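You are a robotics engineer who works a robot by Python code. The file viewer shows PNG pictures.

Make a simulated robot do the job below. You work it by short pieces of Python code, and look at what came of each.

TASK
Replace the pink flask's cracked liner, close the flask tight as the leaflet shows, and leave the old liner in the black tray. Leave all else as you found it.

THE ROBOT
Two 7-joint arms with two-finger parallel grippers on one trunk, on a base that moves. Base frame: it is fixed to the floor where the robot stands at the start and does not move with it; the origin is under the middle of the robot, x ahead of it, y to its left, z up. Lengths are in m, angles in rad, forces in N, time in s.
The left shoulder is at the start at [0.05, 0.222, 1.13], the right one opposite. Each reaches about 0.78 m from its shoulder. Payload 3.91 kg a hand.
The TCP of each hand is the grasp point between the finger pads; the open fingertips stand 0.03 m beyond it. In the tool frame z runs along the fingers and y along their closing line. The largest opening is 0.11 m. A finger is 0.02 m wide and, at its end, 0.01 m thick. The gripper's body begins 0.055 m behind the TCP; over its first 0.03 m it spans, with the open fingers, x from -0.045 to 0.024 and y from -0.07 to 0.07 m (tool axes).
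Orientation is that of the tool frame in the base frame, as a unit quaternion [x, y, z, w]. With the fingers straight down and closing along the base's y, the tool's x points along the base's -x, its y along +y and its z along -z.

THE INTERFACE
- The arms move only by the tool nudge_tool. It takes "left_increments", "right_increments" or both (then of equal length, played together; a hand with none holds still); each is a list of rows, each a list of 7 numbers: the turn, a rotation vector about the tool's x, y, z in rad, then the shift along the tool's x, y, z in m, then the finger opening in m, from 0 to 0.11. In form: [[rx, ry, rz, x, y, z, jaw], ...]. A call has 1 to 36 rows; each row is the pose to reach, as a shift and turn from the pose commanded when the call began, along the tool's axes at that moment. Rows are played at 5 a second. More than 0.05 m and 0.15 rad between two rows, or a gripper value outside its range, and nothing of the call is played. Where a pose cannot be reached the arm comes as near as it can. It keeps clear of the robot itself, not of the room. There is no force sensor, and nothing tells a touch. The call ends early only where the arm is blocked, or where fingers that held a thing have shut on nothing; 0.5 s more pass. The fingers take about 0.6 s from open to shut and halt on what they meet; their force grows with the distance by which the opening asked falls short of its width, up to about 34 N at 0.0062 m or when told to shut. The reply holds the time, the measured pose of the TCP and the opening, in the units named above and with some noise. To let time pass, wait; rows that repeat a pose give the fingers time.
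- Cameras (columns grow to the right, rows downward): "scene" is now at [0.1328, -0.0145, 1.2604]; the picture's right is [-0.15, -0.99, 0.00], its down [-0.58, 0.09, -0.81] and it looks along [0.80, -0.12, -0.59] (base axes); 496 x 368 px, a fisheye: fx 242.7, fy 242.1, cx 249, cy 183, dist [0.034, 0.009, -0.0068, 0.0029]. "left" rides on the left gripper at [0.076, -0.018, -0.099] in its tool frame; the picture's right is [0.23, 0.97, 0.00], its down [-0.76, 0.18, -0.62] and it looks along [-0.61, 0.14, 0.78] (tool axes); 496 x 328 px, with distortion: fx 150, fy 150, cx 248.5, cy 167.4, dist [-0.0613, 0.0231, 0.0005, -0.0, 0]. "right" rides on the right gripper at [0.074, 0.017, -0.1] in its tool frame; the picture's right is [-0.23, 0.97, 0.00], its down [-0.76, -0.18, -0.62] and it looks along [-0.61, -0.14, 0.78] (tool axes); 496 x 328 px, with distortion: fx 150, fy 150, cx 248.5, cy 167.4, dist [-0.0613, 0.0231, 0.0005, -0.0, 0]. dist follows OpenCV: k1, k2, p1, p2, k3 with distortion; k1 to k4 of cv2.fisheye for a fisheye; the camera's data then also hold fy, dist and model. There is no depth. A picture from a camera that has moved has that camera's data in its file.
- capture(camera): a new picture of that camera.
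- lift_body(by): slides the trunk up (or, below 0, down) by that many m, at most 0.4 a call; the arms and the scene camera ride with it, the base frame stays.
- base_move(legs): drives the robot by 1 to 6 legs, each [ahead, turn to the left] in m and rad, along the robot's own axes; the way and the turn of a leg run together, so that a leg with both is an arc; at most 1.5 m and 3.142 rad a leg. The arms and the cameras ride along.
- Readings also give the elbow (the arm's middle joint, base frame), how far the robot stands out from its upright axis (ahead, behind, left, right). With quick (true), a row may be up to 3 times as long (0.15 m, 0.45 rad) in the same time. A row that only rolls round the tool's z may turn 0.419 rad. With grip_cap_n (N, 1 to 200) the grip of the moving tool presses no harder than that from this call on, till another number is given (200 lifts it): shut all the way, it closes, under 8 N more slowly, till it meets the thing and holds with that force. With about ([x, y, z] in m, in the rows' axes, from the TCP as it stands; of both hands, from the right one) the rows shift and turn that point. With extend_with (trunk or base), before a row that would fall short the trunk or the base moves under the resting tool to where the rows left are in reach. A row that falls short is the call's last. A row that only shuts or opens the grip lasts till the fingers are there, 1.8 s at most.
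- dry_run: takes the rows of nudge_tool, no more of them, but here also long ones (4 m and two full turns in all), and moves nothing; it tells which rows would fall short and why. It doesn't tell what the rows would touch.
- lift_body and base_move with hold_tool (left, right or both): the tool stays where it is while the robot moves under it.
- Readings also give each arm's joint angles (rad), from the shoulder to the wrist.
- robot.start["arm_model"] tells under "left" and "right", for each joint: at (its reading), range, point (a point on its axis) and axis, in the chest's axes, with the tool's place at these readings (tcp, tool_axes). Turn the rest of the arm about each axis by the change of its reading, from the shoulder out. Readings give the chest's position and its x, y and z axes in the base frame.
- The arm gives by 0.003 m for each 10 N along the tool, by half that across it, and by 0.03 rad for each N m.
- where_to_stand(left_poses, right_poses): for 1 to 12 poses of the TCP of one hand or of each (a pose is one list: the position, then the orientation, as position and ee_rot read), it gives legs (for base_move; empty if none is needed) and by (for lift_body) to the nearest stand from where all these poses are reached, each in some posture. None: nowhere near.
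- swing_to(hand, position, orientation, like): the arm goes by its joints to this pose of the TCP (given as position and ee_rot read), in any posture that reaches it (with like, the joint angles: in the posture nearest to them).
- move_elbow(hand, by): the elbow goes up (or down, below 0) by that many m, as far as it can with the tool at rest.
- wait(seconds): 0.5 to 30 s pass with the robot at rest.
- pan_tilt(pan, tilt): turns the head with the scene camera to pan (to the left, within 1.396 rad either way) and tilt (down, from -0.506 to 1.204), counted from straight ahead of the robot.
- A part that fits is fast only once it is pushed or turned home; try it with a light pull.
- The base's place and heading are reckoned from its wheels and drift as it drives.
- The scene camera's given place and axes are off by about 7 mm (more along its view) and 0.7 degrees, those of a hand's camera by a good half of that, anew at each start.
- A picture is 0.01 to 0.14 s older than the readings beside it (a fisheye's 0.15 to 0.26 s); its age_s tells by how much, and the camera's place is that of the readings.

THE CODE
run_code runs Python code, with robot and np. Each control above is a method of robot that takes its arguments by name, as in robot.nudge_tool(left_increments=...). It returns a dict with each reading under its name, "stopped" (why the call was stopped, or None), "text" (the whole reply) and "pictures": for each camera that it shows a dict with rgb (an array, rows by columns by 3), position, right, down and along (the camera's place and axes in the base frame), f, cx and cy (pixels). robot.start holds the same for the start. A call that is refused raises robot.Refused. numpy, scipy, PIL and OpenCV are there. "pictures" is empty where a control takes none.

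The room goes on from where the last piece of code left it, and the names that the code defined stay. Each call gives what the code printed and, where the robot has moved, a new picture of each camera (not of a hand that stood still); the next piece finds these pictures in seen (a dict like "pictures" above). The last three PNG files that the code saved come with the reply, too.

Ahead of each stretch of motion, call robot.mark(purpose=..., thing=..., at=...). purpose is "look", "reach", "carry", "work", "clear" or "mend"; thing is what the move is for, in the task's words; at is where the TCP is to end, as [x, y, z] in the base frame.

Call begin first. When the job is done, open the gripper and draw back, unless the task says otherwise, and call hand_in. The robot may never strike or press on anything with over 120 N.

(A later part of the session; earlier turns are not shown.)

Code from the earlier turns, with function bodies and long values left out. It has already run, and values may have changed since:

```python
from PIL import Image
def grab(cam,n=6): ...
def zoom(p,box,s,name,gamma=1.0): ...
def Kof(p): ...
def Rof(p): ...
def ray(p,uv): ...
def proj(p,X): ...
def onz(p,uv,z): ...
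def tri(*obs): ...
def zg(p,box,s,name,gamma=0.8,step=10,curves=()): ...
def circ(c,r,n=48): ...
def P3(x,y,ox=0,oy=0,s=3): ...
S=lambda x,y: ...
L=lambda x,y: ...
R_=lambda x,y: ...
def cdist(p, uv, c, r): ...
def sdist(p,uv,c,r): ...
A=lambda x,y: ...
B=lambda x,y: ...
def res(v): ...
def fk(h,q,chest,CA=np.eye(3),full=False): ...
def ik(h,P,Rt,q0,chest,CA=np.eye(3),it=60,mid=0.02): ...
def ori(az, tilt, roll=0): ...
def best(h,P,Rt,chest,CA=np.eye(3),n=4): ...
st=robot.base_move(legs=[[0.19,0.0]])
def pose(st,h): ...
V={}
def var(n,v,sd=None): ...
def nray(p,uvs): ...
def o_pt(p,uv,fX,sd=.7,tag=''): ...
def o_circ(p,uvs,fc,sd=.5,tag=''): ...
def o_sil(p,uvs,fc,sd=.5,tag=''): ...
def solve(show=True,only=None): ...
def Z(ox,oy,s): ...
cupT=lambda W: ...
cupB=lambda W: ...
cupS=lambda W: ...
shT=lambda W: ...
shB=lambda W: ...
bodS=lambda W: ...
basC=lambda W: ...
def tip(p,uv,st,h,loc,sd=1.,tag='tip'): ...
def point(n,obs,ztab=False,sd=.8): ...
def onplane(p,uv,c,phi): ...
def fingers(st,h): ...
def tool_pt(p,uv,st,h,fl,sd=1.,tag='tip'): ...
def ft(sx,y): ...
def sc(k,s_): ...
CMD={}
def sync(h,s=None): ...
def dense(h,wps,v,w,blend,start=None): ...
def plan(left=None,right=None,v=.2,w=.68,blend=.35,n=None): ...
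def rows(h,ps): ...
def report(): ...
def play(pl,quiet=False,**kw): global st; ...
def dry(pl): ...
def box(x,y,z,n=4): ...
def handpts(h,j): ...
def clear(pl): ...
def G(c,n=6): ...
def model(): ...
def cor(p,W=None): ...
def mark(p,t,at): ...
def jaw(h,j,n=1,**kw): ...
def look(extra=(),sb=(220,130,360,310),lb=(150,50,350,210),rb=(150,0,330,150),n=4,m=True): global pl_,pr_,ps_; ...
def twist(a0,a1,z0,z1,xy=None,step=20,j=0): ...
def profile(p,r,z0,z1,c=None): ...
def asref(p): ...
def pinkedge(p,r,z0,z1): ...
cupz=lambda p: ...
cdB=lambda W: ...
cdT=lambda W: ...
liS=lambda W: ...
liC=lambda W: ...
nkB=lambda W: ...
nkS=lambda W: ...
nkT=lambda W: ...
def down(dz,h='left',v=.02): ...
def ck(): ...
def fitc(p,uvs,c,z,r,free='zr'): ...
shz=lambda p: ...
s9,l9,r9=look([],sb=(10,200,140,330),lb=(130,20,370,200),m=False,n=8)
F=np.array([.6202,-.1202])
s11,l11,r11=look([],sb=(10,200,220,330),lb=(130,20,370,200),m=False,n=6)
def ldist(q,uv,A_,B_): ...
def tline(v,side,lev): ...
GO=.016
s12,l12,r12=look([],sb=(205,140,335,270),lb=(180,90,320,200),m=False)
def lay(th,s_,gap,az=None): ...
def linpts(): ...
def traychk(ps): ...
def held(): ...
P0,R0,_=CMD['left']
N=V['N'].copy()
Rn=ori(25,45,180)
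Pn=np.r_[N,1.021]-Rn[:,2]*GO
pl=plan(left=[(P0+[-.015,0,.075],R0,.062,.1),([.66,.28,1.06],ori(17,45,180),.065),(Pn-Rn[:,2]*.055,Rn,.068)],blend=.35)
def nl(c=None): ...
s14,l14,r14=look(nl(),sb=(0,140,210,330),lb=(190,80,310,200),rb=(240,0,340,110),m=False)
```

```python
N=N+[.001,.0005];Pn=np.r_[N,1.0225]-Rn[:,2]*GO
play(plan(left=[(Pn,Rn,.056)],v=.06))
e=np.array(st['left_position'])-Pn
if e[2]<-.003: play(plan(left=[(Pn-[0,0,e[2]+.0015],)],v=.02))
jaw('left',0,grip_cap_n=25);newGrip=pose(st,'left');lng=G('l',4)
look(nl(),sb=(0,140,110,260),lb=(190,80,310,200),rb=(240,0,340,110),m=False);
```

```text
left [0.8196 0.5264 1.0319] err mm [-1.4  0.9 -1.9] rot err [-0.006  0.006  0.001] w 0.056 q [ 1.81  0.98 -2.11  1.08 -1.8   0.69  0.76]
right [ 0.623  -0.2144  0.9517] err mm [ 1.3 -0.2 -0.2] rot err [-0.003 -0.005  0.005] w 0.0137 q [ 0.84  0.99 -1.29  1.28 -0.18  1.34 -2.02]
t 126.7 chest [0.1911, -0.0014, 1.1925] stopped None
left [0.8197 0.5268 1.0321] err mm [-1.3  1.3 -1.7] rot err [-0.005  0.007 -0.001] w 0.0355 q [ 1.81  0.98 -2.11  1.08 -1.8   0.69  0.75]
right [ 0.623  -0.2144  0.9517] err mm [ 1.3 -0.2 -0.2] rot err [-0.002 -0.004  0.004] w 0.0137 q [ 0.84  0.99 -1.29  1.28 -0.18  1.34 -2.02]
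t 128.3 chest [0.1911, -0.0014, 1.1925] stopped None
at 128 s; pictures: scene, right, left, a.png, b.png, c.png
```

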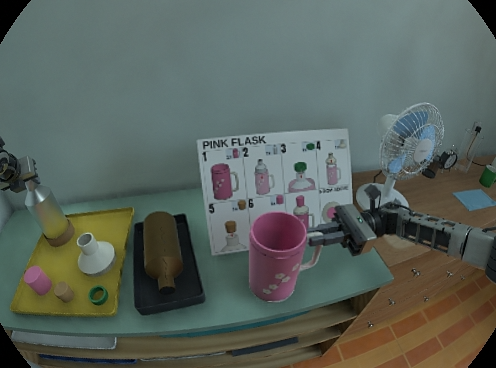

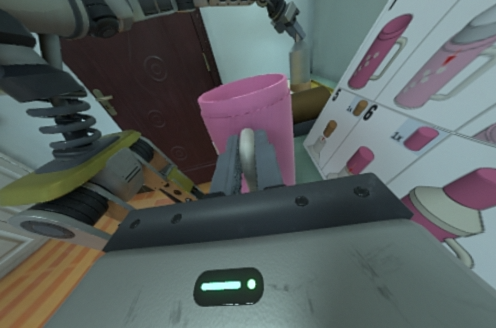

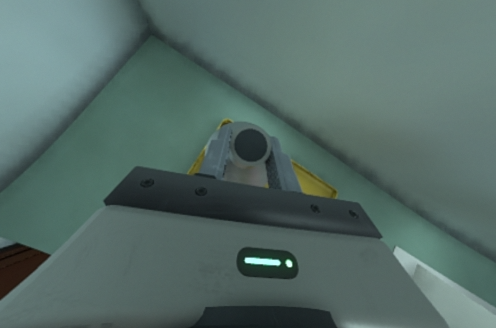

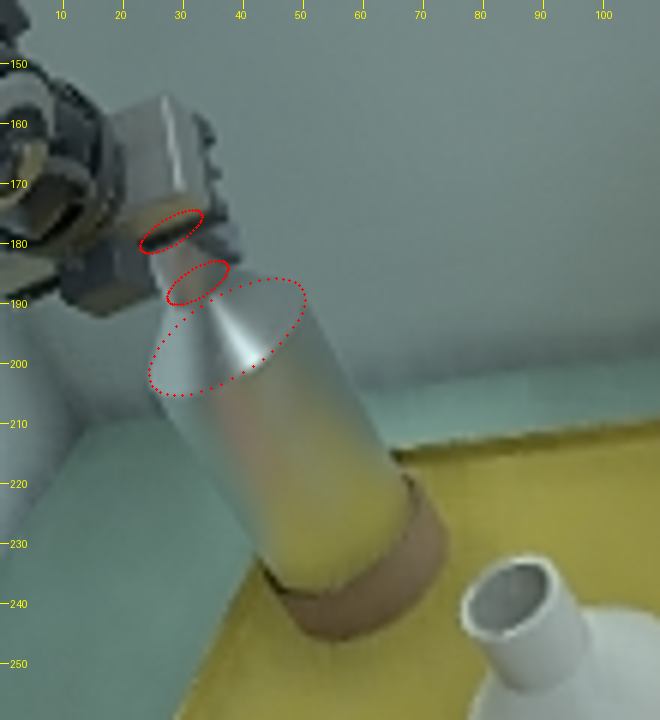

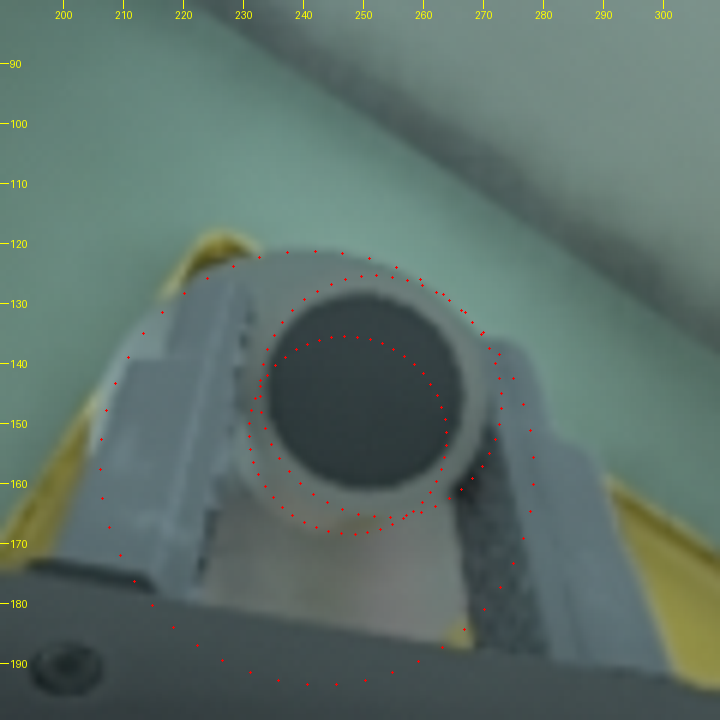

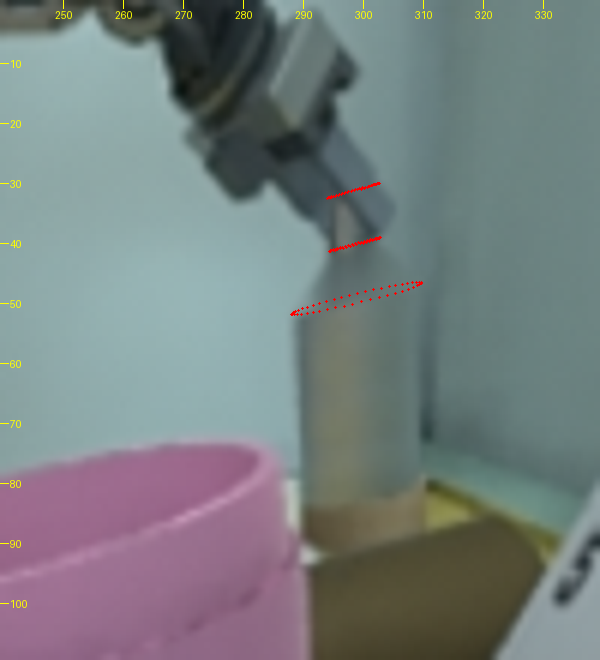

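```python
Ri=ori(-35,45,180);Pi=np.r_[F-Ri[:2,2]*GO,1.2485]
mark('carry',"new liner",[*Pi[:2],1.036])
play(plan(left=[(Pn+[0,0,.06],)],v=.07),quiet=True)
p=G('s',3);zg(cor(p),(0,140,110,260),5,'b.png')
d=np.abs(p['rgb'][238:246,52:68]-ps_['rgb'][238:246,52:68]).mean();print('card ring change',d,st['left_width'])
if d<12 and st['left_width']>.033:
    pl=plan(left=[(Pn+[-.02,-.02,.17],ori(22,45,180)),([.68,.18,1.255],ori(-5,45,180)),(Pi,Ri)],v=.17,blend=.45)
    play(pl)
s15,l15,r15=G('s',8),G('l'),G('r',8);st15=st
zg(cor(s15),(220,70,350,310),5,'a.png');zg(cor(r15),(150,0,330,150),6,'c.png')
```

```text
card ring change 2.525173611111111 0.0355
left [ 0.6101 -0.1133  1.2492] err mm [-0.8  0.4  0.7] rot err [-0.004  0.001 -0.   ] w 0.0355 q [ 2.29  0.17 -1.66  1.72 -1.54  1.06  1.09]
right [ 0.6232 -0.2143  0.9517] err mm [ 1.5 -0.1 -0.2] rot err [-0.002 -0.004  0.002] w 0.0137 q [ 0.84  0.99 -1.29  1.29 -0.18  1.34 -2.02]
t 135.2 chest [0.1904, -0.0024, 1.1928] stopped None
at 135 s; pictures: scene, right, left, b.png, a.png, c.png
```

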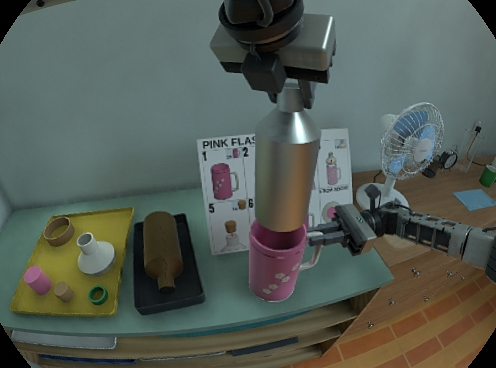

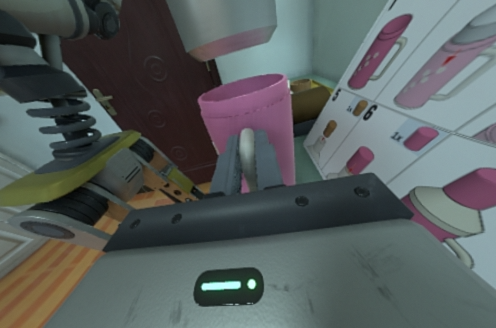

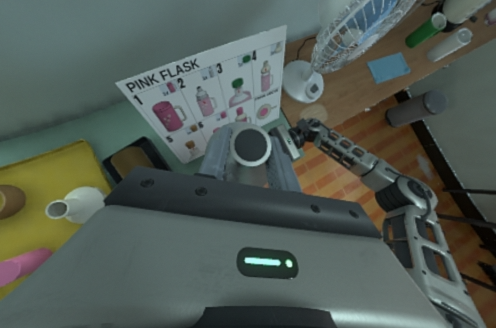

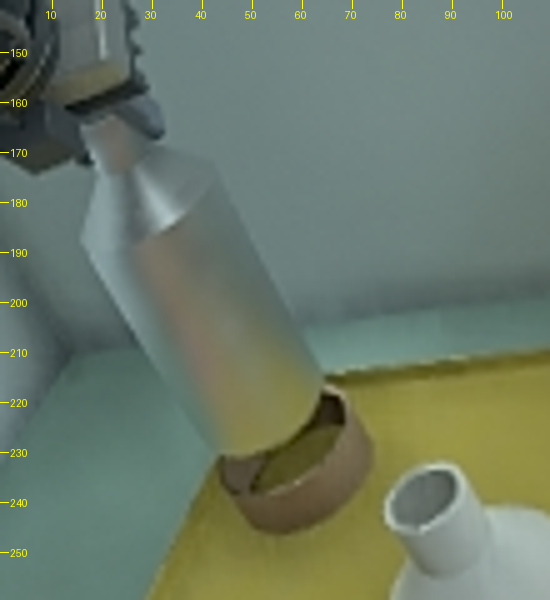

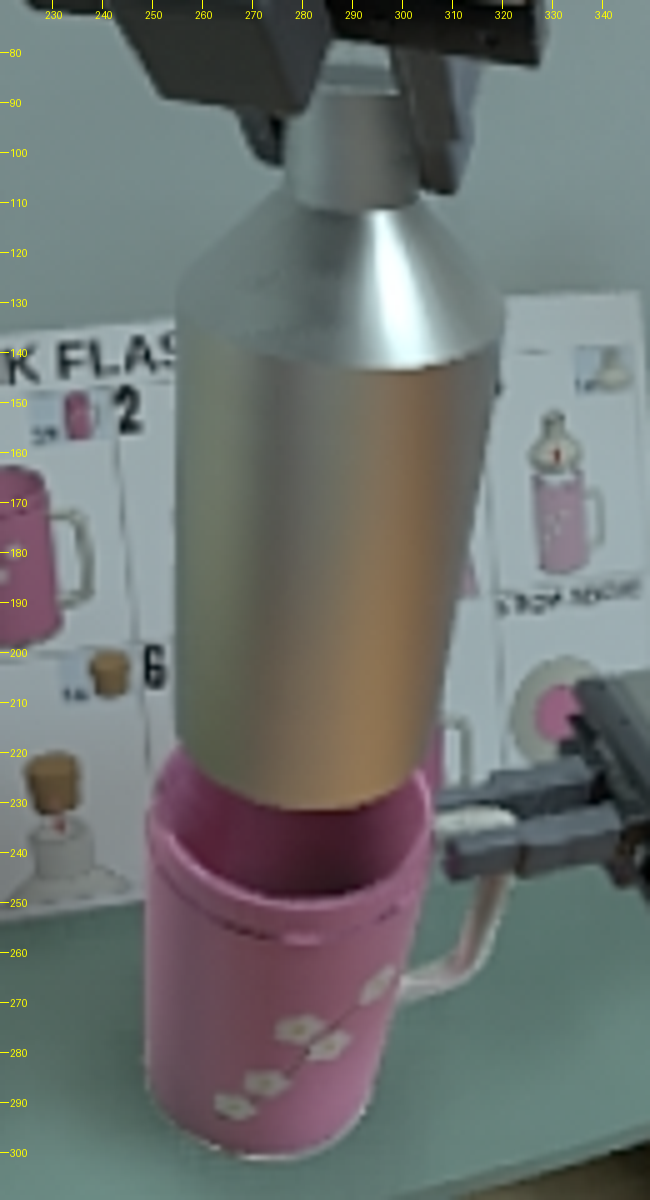

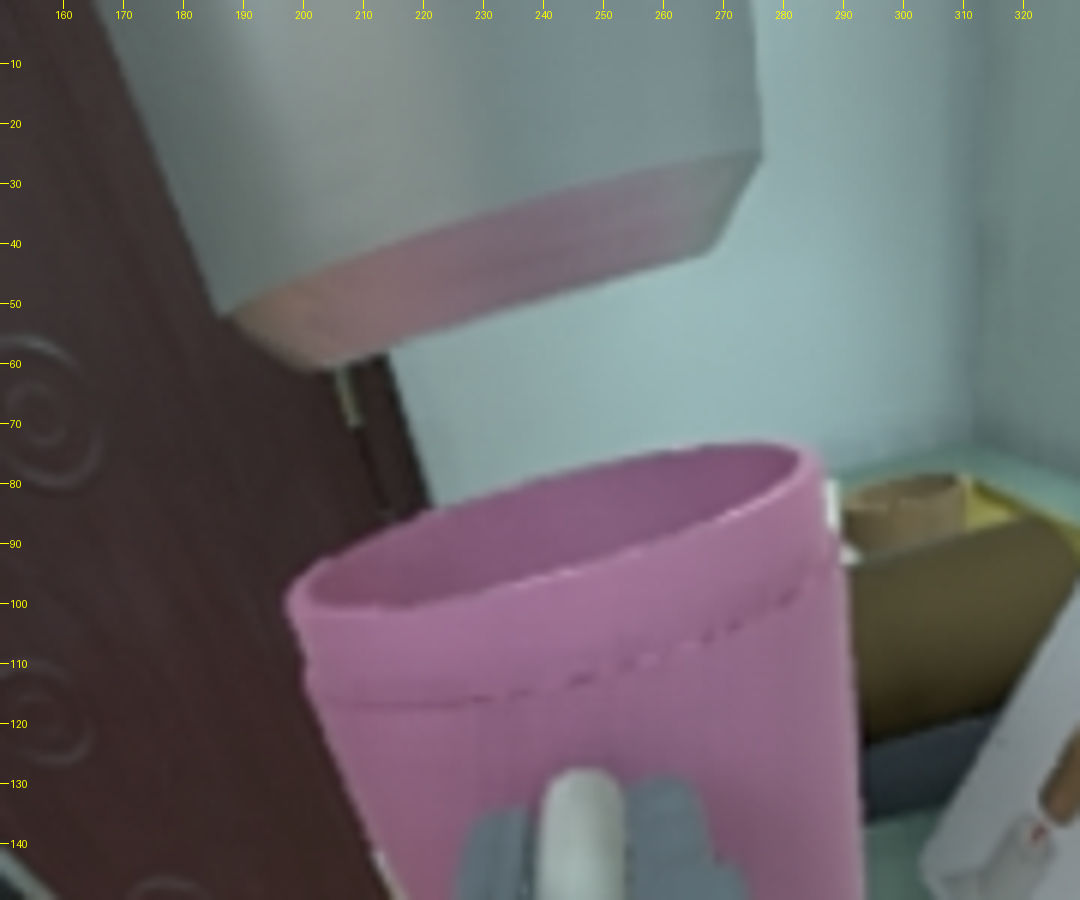

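```python
Pi=Pi+[0,.0005,0]
play(plan(left=[([*Pi[:2],1.195],)],v=.05))
if abs(st['left_position'][2]-1.195)<.003:
    play(plan(left=[([*Pi[:2],1.06],None,None,.09),([*Pi[:2],1.041],None,None,.04)],blend=.2))
    if abs(st['left_position'][2]-1.041)<.003:
        for k in range(3):
            if down(.008 if k==0 else .003)<(.005 if k==0 else .0015):break
look([],sb=(225,150,335,280),lb=(180,90,320,200),m=False);
def side(a,b,box,s,name):
    zg(a,box,s,'t1.png',step=10);zg(b,box,s,'t2.png',step=10);A_,B_=Image.open('t1.png'),Image.open('t2.png');im=Image.new('RGB',(A_.width*2,A_.height));im.paste(A_,(0,0));im.paste(B_,(A_.width,0));import os;os.remove('t1.png');os.remove('t2.png');im.save(name)
side(r11,pr_,(190,15,300,125),7,'c.png')
```

```text
left [ 0.6123 -0.1121  1.197 ] err mm [1.4 1.1 2. ] rot err [-0.004  0.001 -0.   ] w 0.0355 q [ 2.24  0.16 -1.75  1.82 -1.68  0.98  1.23]
right [ 0.6232 -0.2144  0.9517] err mm [ 1.5 -0.2 -0.2] rot err [ 0.    -0.004  0.004] w 0.0137 q [ 0.84  0.99 -1.29  1.29 -0.18  1.34 -2.02]
t 137.0 chest [0.1904, -0.0025, 1.1924] stopped None
left [ 0.6106 -0.1138  1.0422] err mm [-0.3 -0.6  1.2] rot err [-0.002  0.001  0.001] w 0.0355 q [ 1.98  0.06 -1.99  1.93 -2.21  0.9   1.63]
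right [ 0.6232 -0.2144  0.9517] err mm [ 1.5 -0.2 -0.2] rot err [-0.002 -0.004  0.002] w 0.0137 q [ 0.84  0.99 -1.29  1.28 -0.18  1.34 -2.02]
t 139.7 chest [0.1904, -0.0025, 1.1931] stopped None
asked 8.0 moved 6.4 mm [0.6099, -0.1138, 1.0358] err [-1.  -0.6  2.8] w 0.0355
asked 3.0 moved 0.1 mm [0.6097, -0.1139, 1.0357] err [-1.2 -0.7  5.7] w 0.0355
at 141 s; pictures: scene, right, left, a.png, b.png, c.png
```

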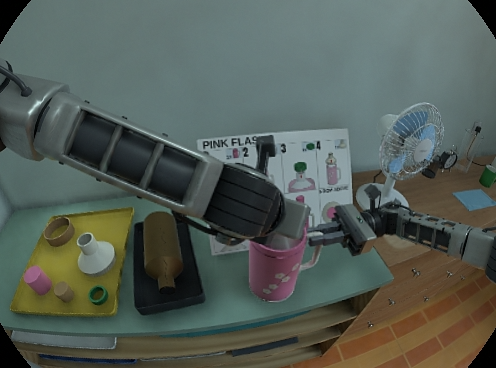

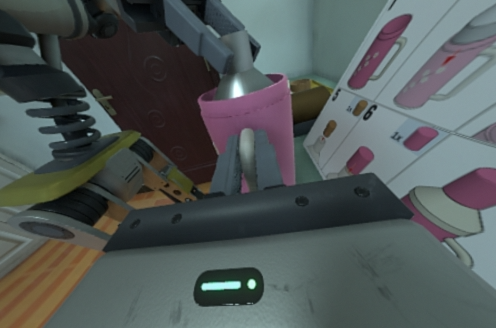

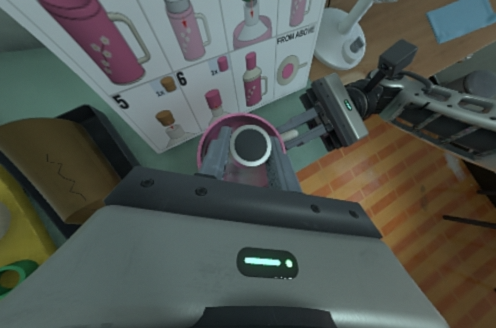

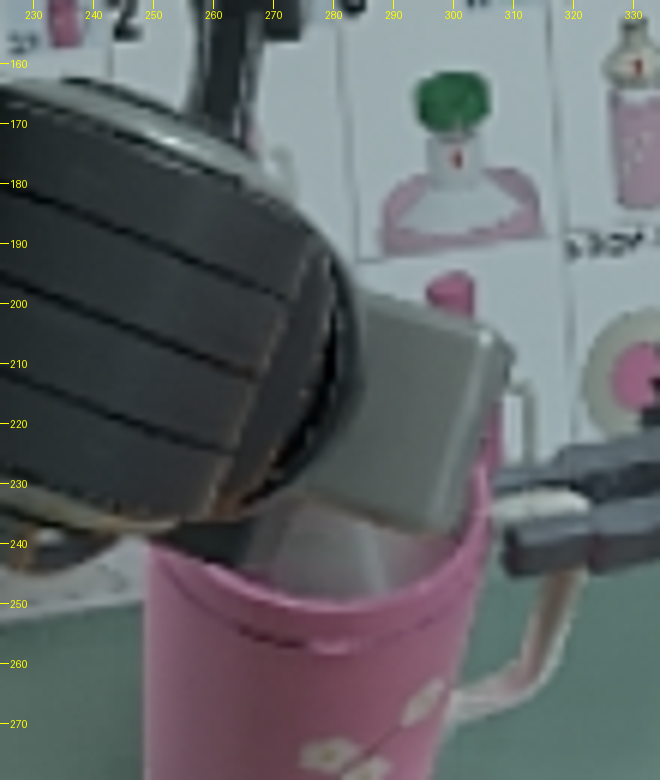

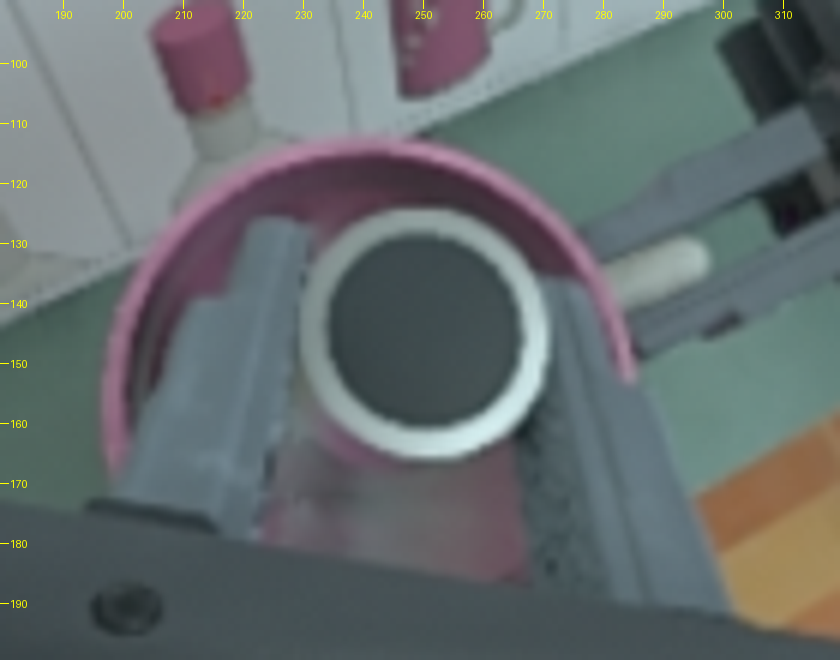

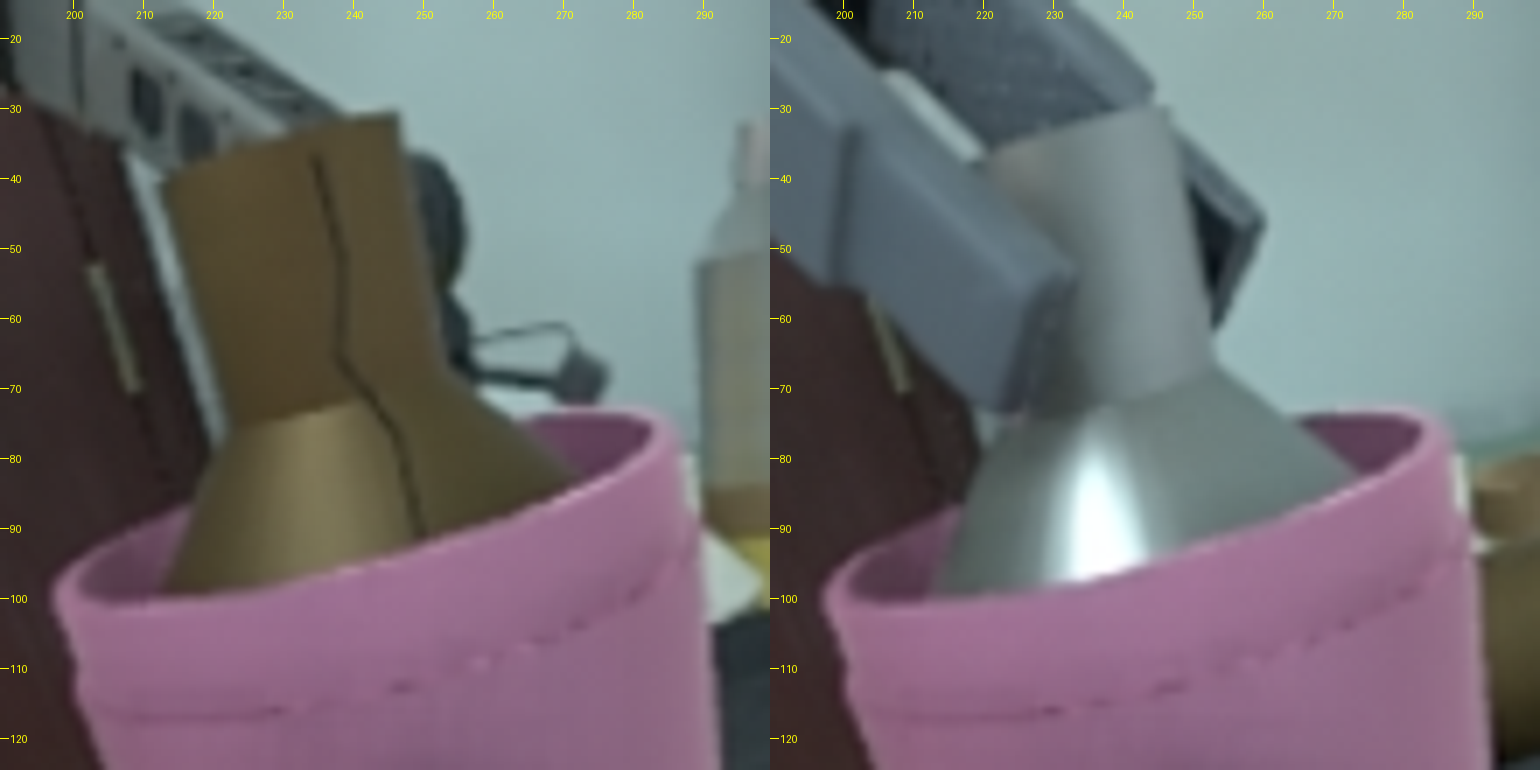

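```python
rpre=pr_
mark('work',"new liner",[*Pi[:2],1.0345])
down(.003);report()
p=G('r',8);side(r11,p,(190,15,300,125),7,'c.png');side(rpre,p,(190,15,300,125),7,'b.png')
```

```text
asked 3.0 moved 0.1 mm [0.6097, -0.1138, 1.0356] err [-1.2 -0.6  8.6] w 0.0355
left [ 0.6097 -0.1138  1.0356] err mm [-1.2 -0.6  8.6] rot err [-0.005 -0.003 -0.   ] w 0.0355 q [ 1.96  0.06 -2.    1.93 -2.24  0.91  1.64]
right [ 0.6229 -0.2143  0.9518] err mm [ 1.2 -0.1 -0.1] rot err [-0.002 -0.004 -0.002] w 0.0137 q [ 0.84  0.99 -1.29  1.28 -0.18  1.33 -2.02]
t 141.9 chest [0.1894, -0.0019, 1.1935] stopped None
at 142 s; pictures: scene, right, c.png, b.png
```

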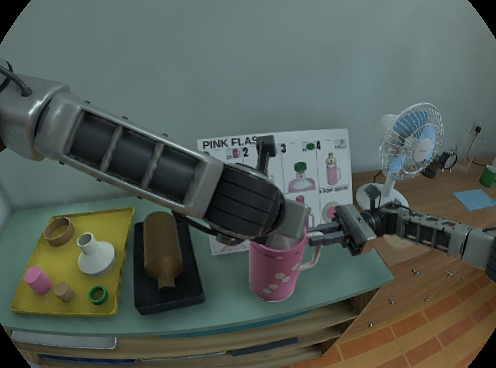

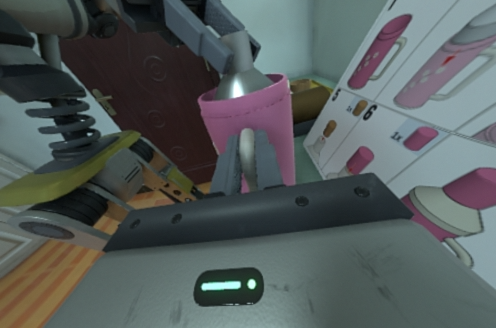

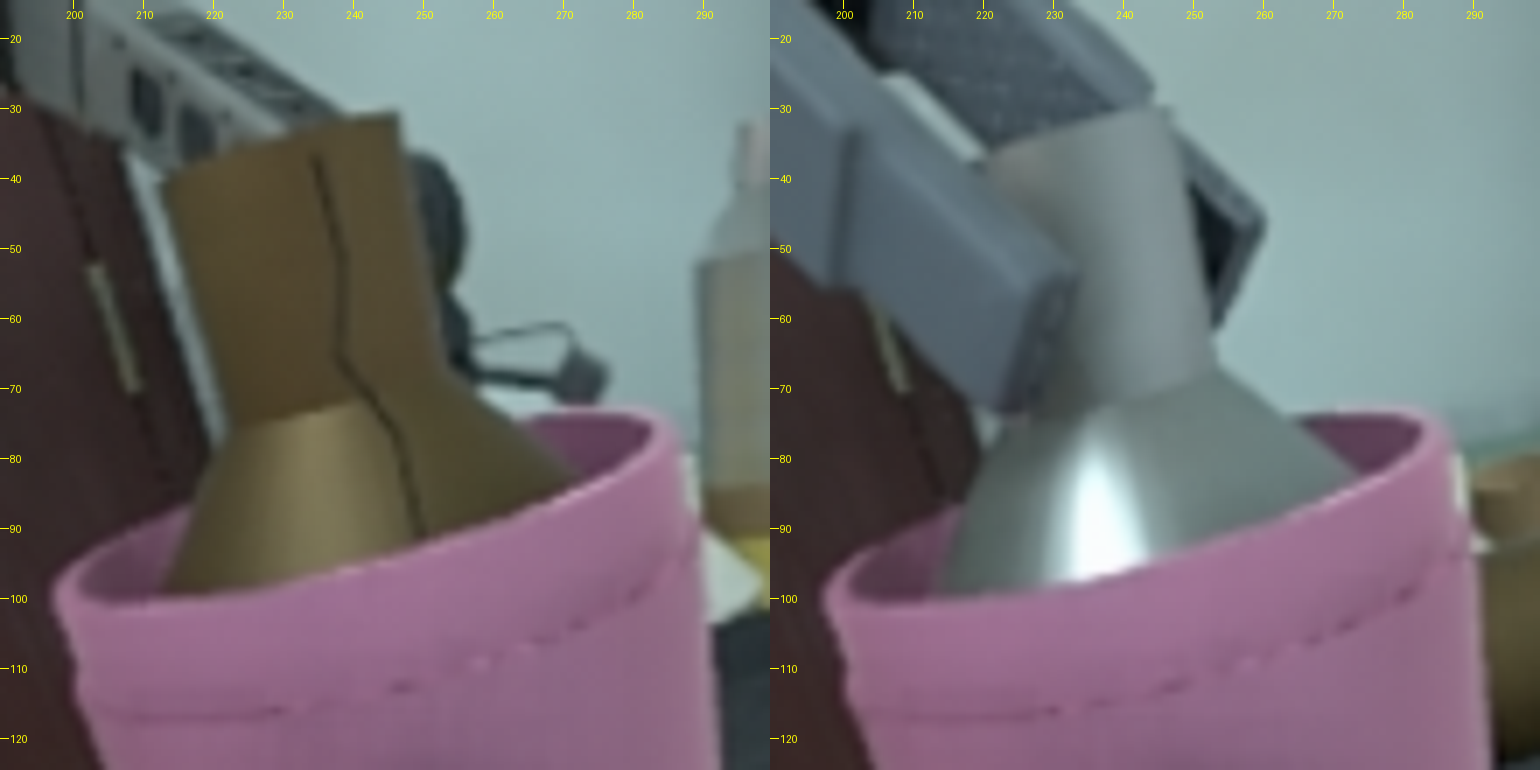

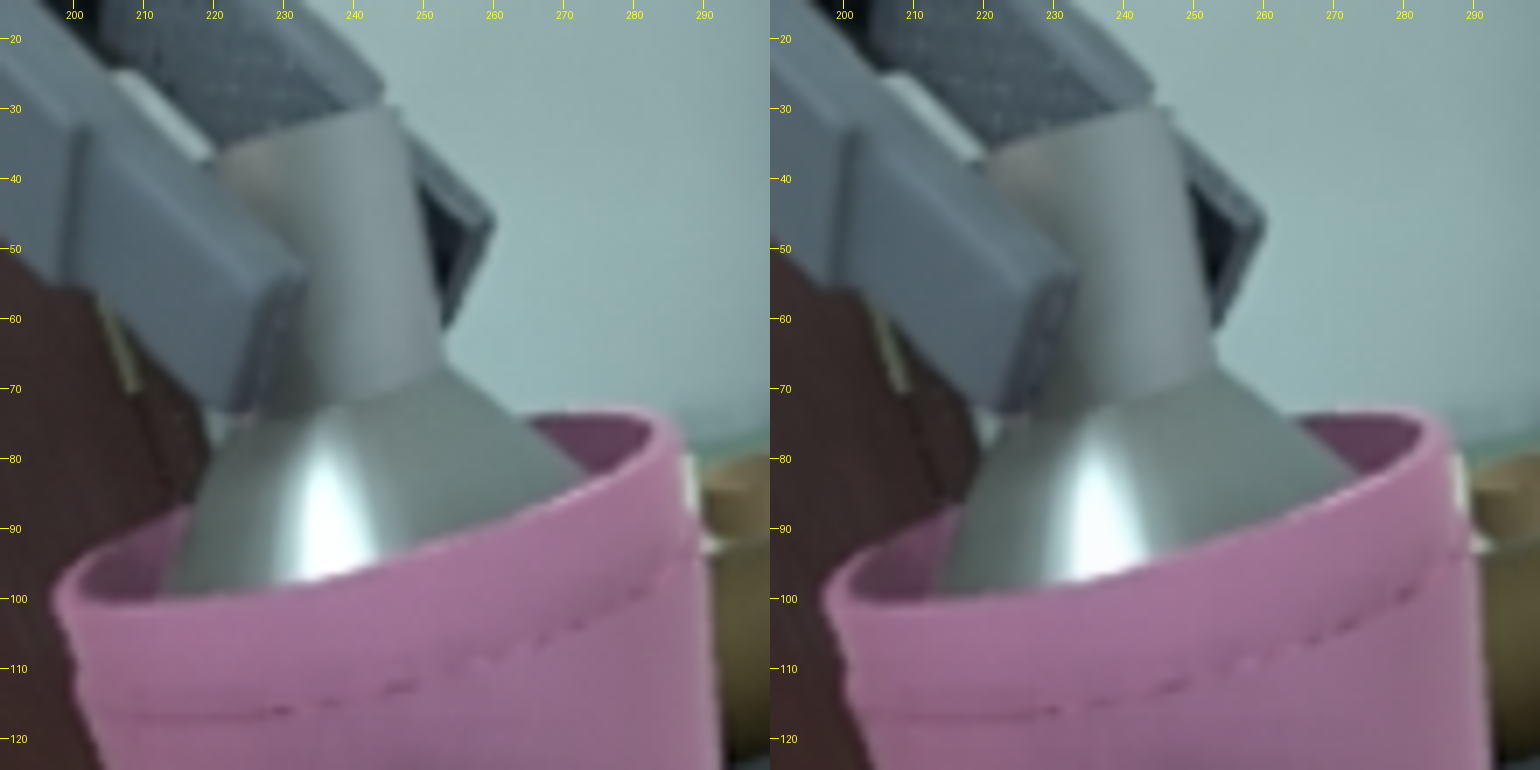

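```python
play(plan(left=[([*Pi[:2],1.0375],)],v=.02))
p2=G('r',8);side(p,p2,(190,15,300,125),7,'c.png')
```

```text
left [ 0.6105 -0.114   1.0378] err mm [-0.4 -0.8  0.3] rot err [0.001 0.004 0.002] w 0.0355 q [ 1.97  0.06 -1.99  1.93 -2.22  0.91  1.63]
right [ 0.623  -0.2144  0.9517] err mm [ 1.3 -0.2 -0.2] rot err [-0.002 -0.004  0.002] w 0.0137 q [ 0.84  0.99 -1.29  1.29 -0.18  1.34 -2.02]
t 143.0 chest [0.1902, -0.002, 1.1933] stopped None
at 143 s; pictures: scene, right, left, c.png
```

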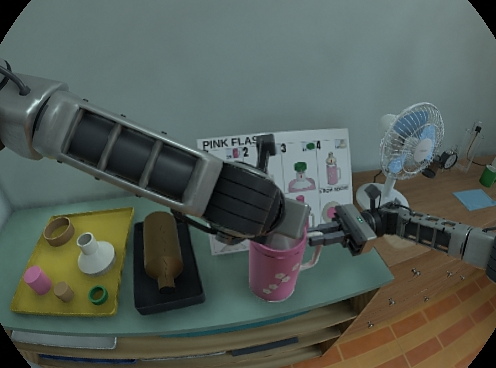

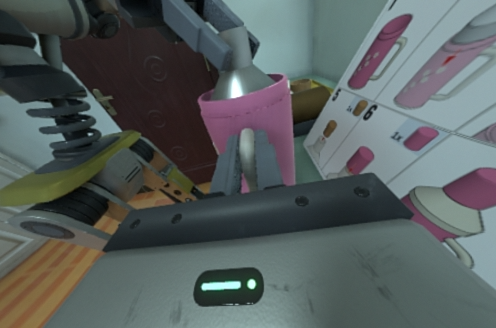

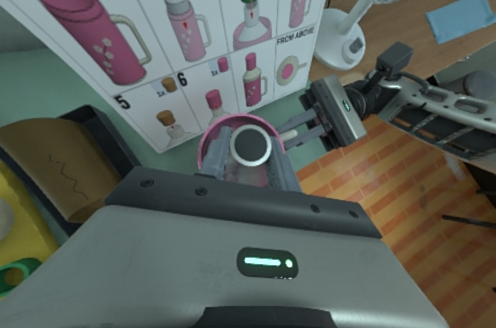

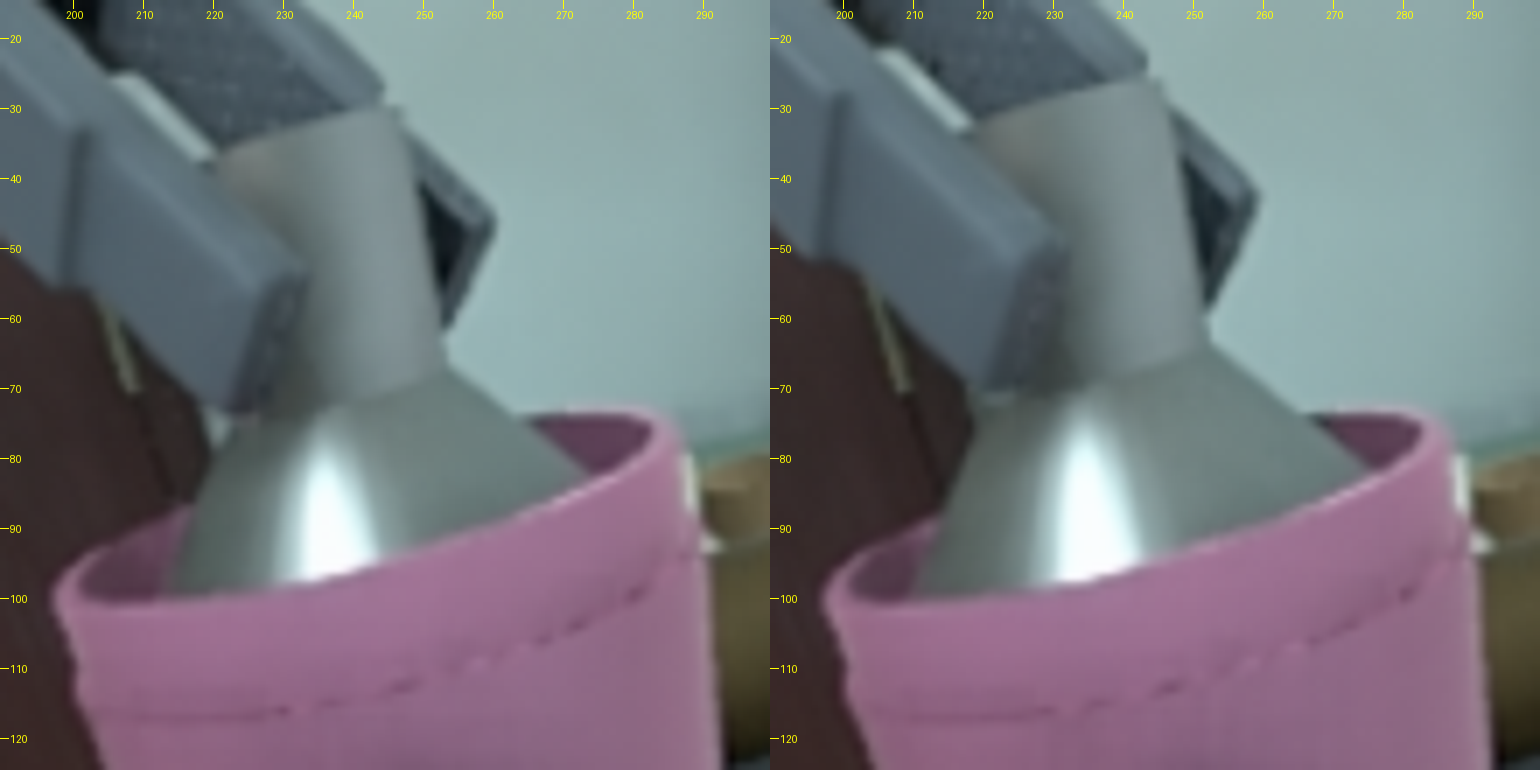

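```python
play(plan(left=[([*Pi[:2],1.032],)],v=.012))
p3=G('r',8);side(r11,p3,(190,15,300,125),7,'c.png');side(p,p3,(190,15,300,125),7,'b.png')
```

```text
left [ 0.6113 -0.1137  1.0347] err mm [ 0.4 -0.5  2.7] rot err [-0.002  0.    -0.001] w 0.0355 q [ 1.97  0.06 -2.    1.93 -2.23  0.91  1.64]
right [ 0.6231 -0.2144  0.9517] err mm [ 1.4 -0.2 -0.2] rot err [-0.002 -0.004  0.002] w 0.0137 q [ 0.84  0.99 -1.29  1.28 -0.18  1.34 -2.02]
t 144.0 chest [0.19, -0.002, 1.1938] stopped None
at 144 s; pictures: scene, right, left, c.png, b.png
```

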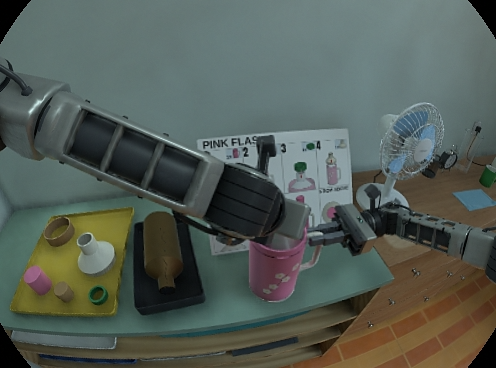

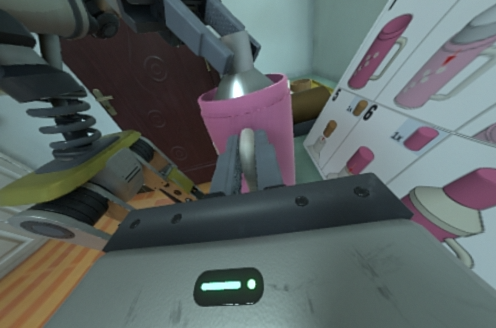

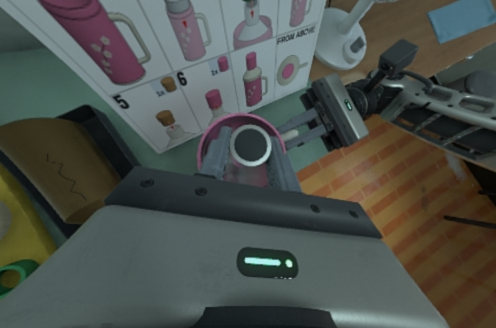

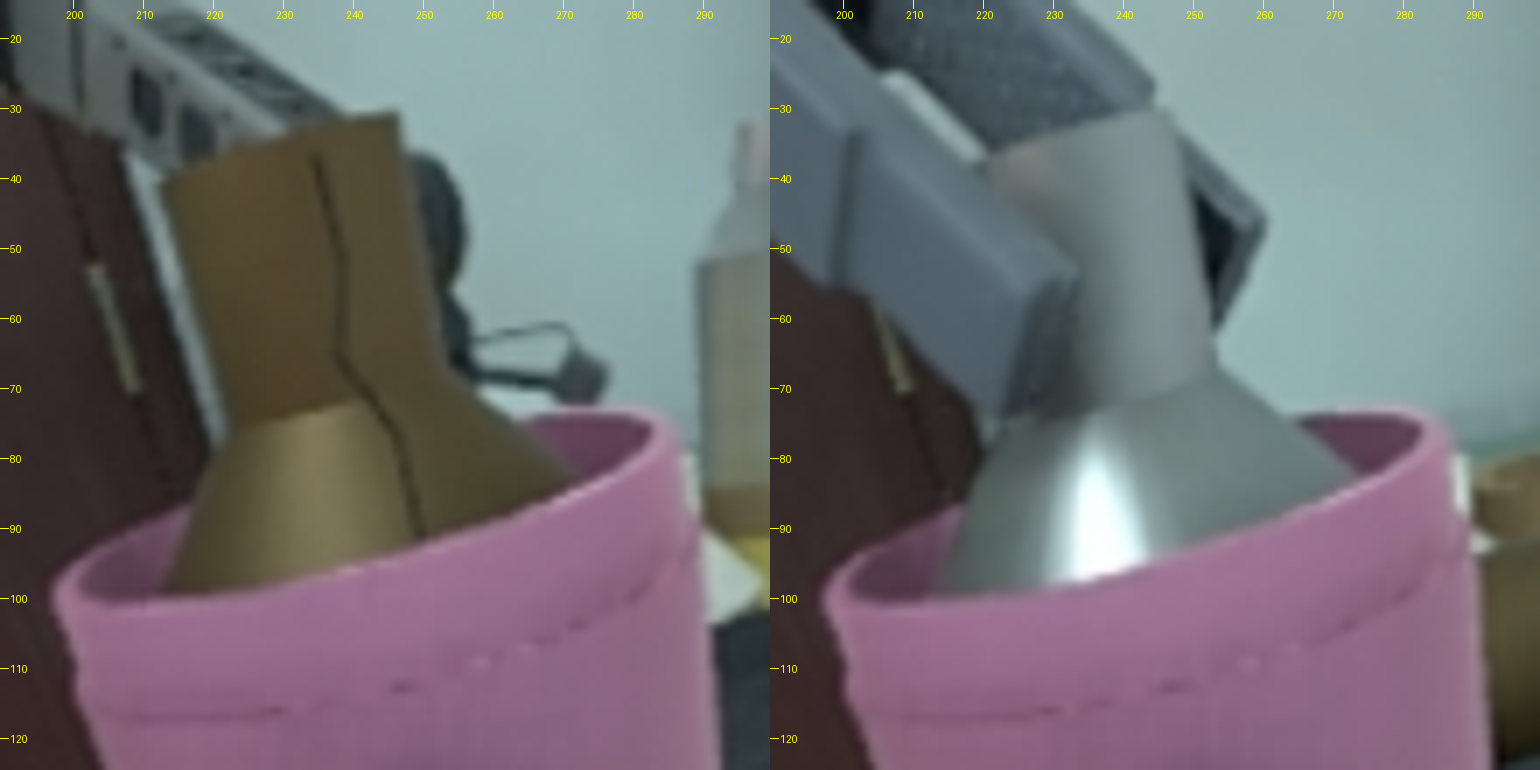

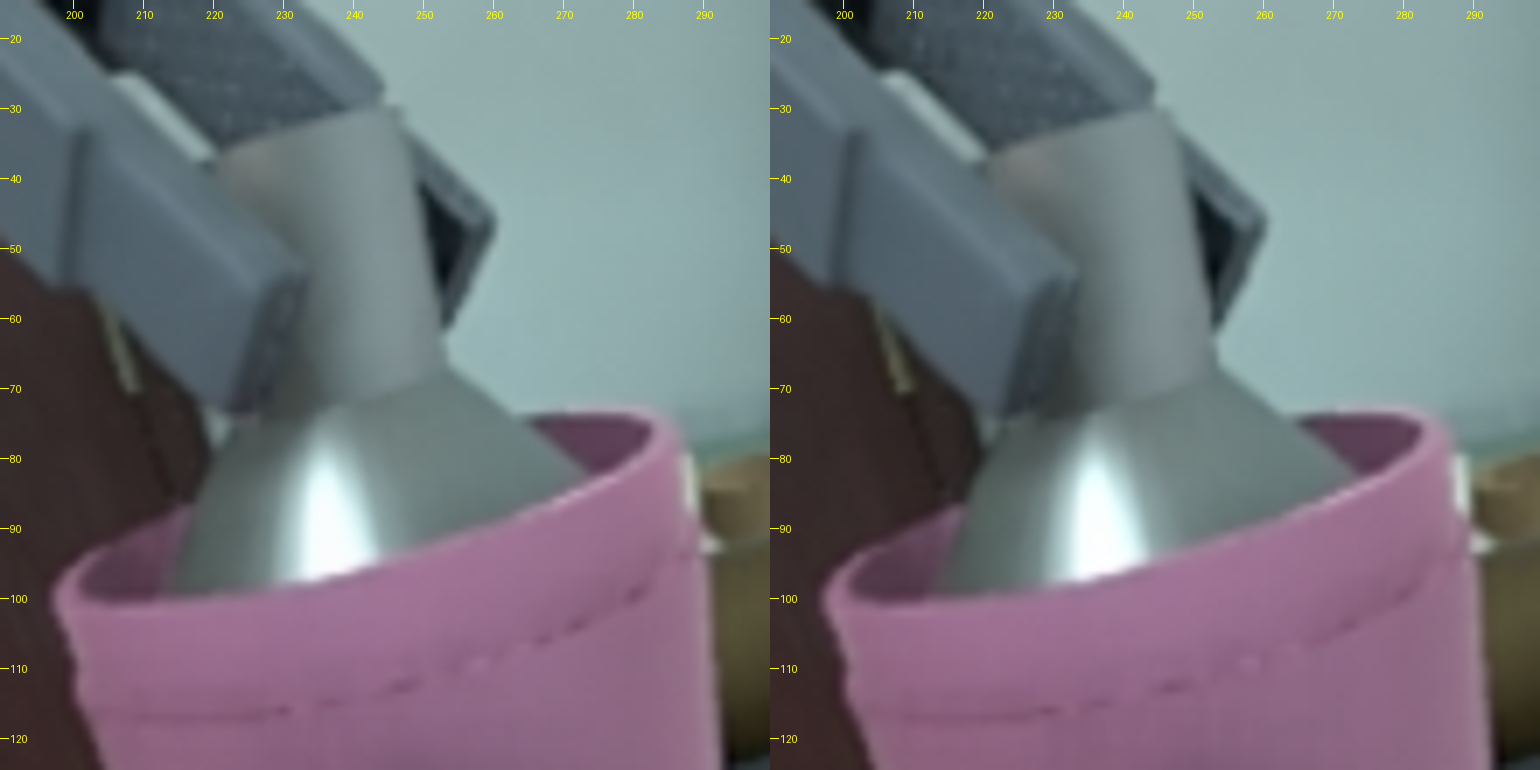

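```python
P0,R0,_=CMD['left']
mark('clear',"new liner",P0+[0,0,.07])
play({'left':[(P0,R0,.036),(P0+[0,0,.002],R0,.045),(P0+[0,0,.004],R0,.058),(P0+[0,0,.006],R0,.062)]})
p4=G('r',10);side(r11,p4,(190,15,300,125),7,'c.png')
def vedge(p,u,v0,v1):
    c=p['rgb'][v0:v1,u-1:u+2].mean(1);a,b=c[:2].mean(0),c[-2:].mean(0);t=(c-a)@(b-a)/((b-a)@(b-a));return round(v1-.5-t.sum(),2)
for n,q in (('old9',r9),('old12',r12),('press',p),('again',p3),('free',p4)):
    print(n,[vedge(q,u,v-5,v+6) for u,v in ((226,35),(232,33),(238,31))],[vedge(q,u,v-4,v+4) for u,v in ((274,72),(202,93))])
zg(G('l',5),(180,90,320,200),7,'b.png')
```

```text
left [ 0.6096 -0.1138  1.0396] err mm [-1.3 -0.6  1.6] rot err [-0.005  0.003 -0.003] w 0.0623 q [ 1.97  0.07 -1.99  1.93 -2.22  0.91  1.63]
right [ 0.6231 -0.2144  0.9517] err mm [ 1.4 -0.2 -0.2] rot err [-0.001 -0.003  0.005] w 0.0137 q [ 0.84  0.99 -1.29  1.28 -0.18  1.34 -2.02]
t 145.1 chest [0.1901, -0.002, 1.1937] stopped None
old9 [np.float64(35.02), np.float64(33.06), np.float64(31.62)] [np.float64(73.78), np.float64(93.3)]
old12 [np.float64(35.03), np.float64(33.11), np.float64(31.69)] [np.float64(73.36), np.float64(93.43)]
press [np.float64(33.44), np.float64(32.83), np.float64(33.46)] [np.float64(73.51), np.float64(93.44)]
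again [np.float64(33.88), np.float64(33.22), np.float64(34.11)] [np.float64(73.51), np.float64(93.42)]
free [np.float64(36.78), np.float64(32.81), np.float64(31.42)] [np.float64(73.52), np.float64(93.45)]
at 145 s; pictures: scene, right, left, c.png, b.png
```

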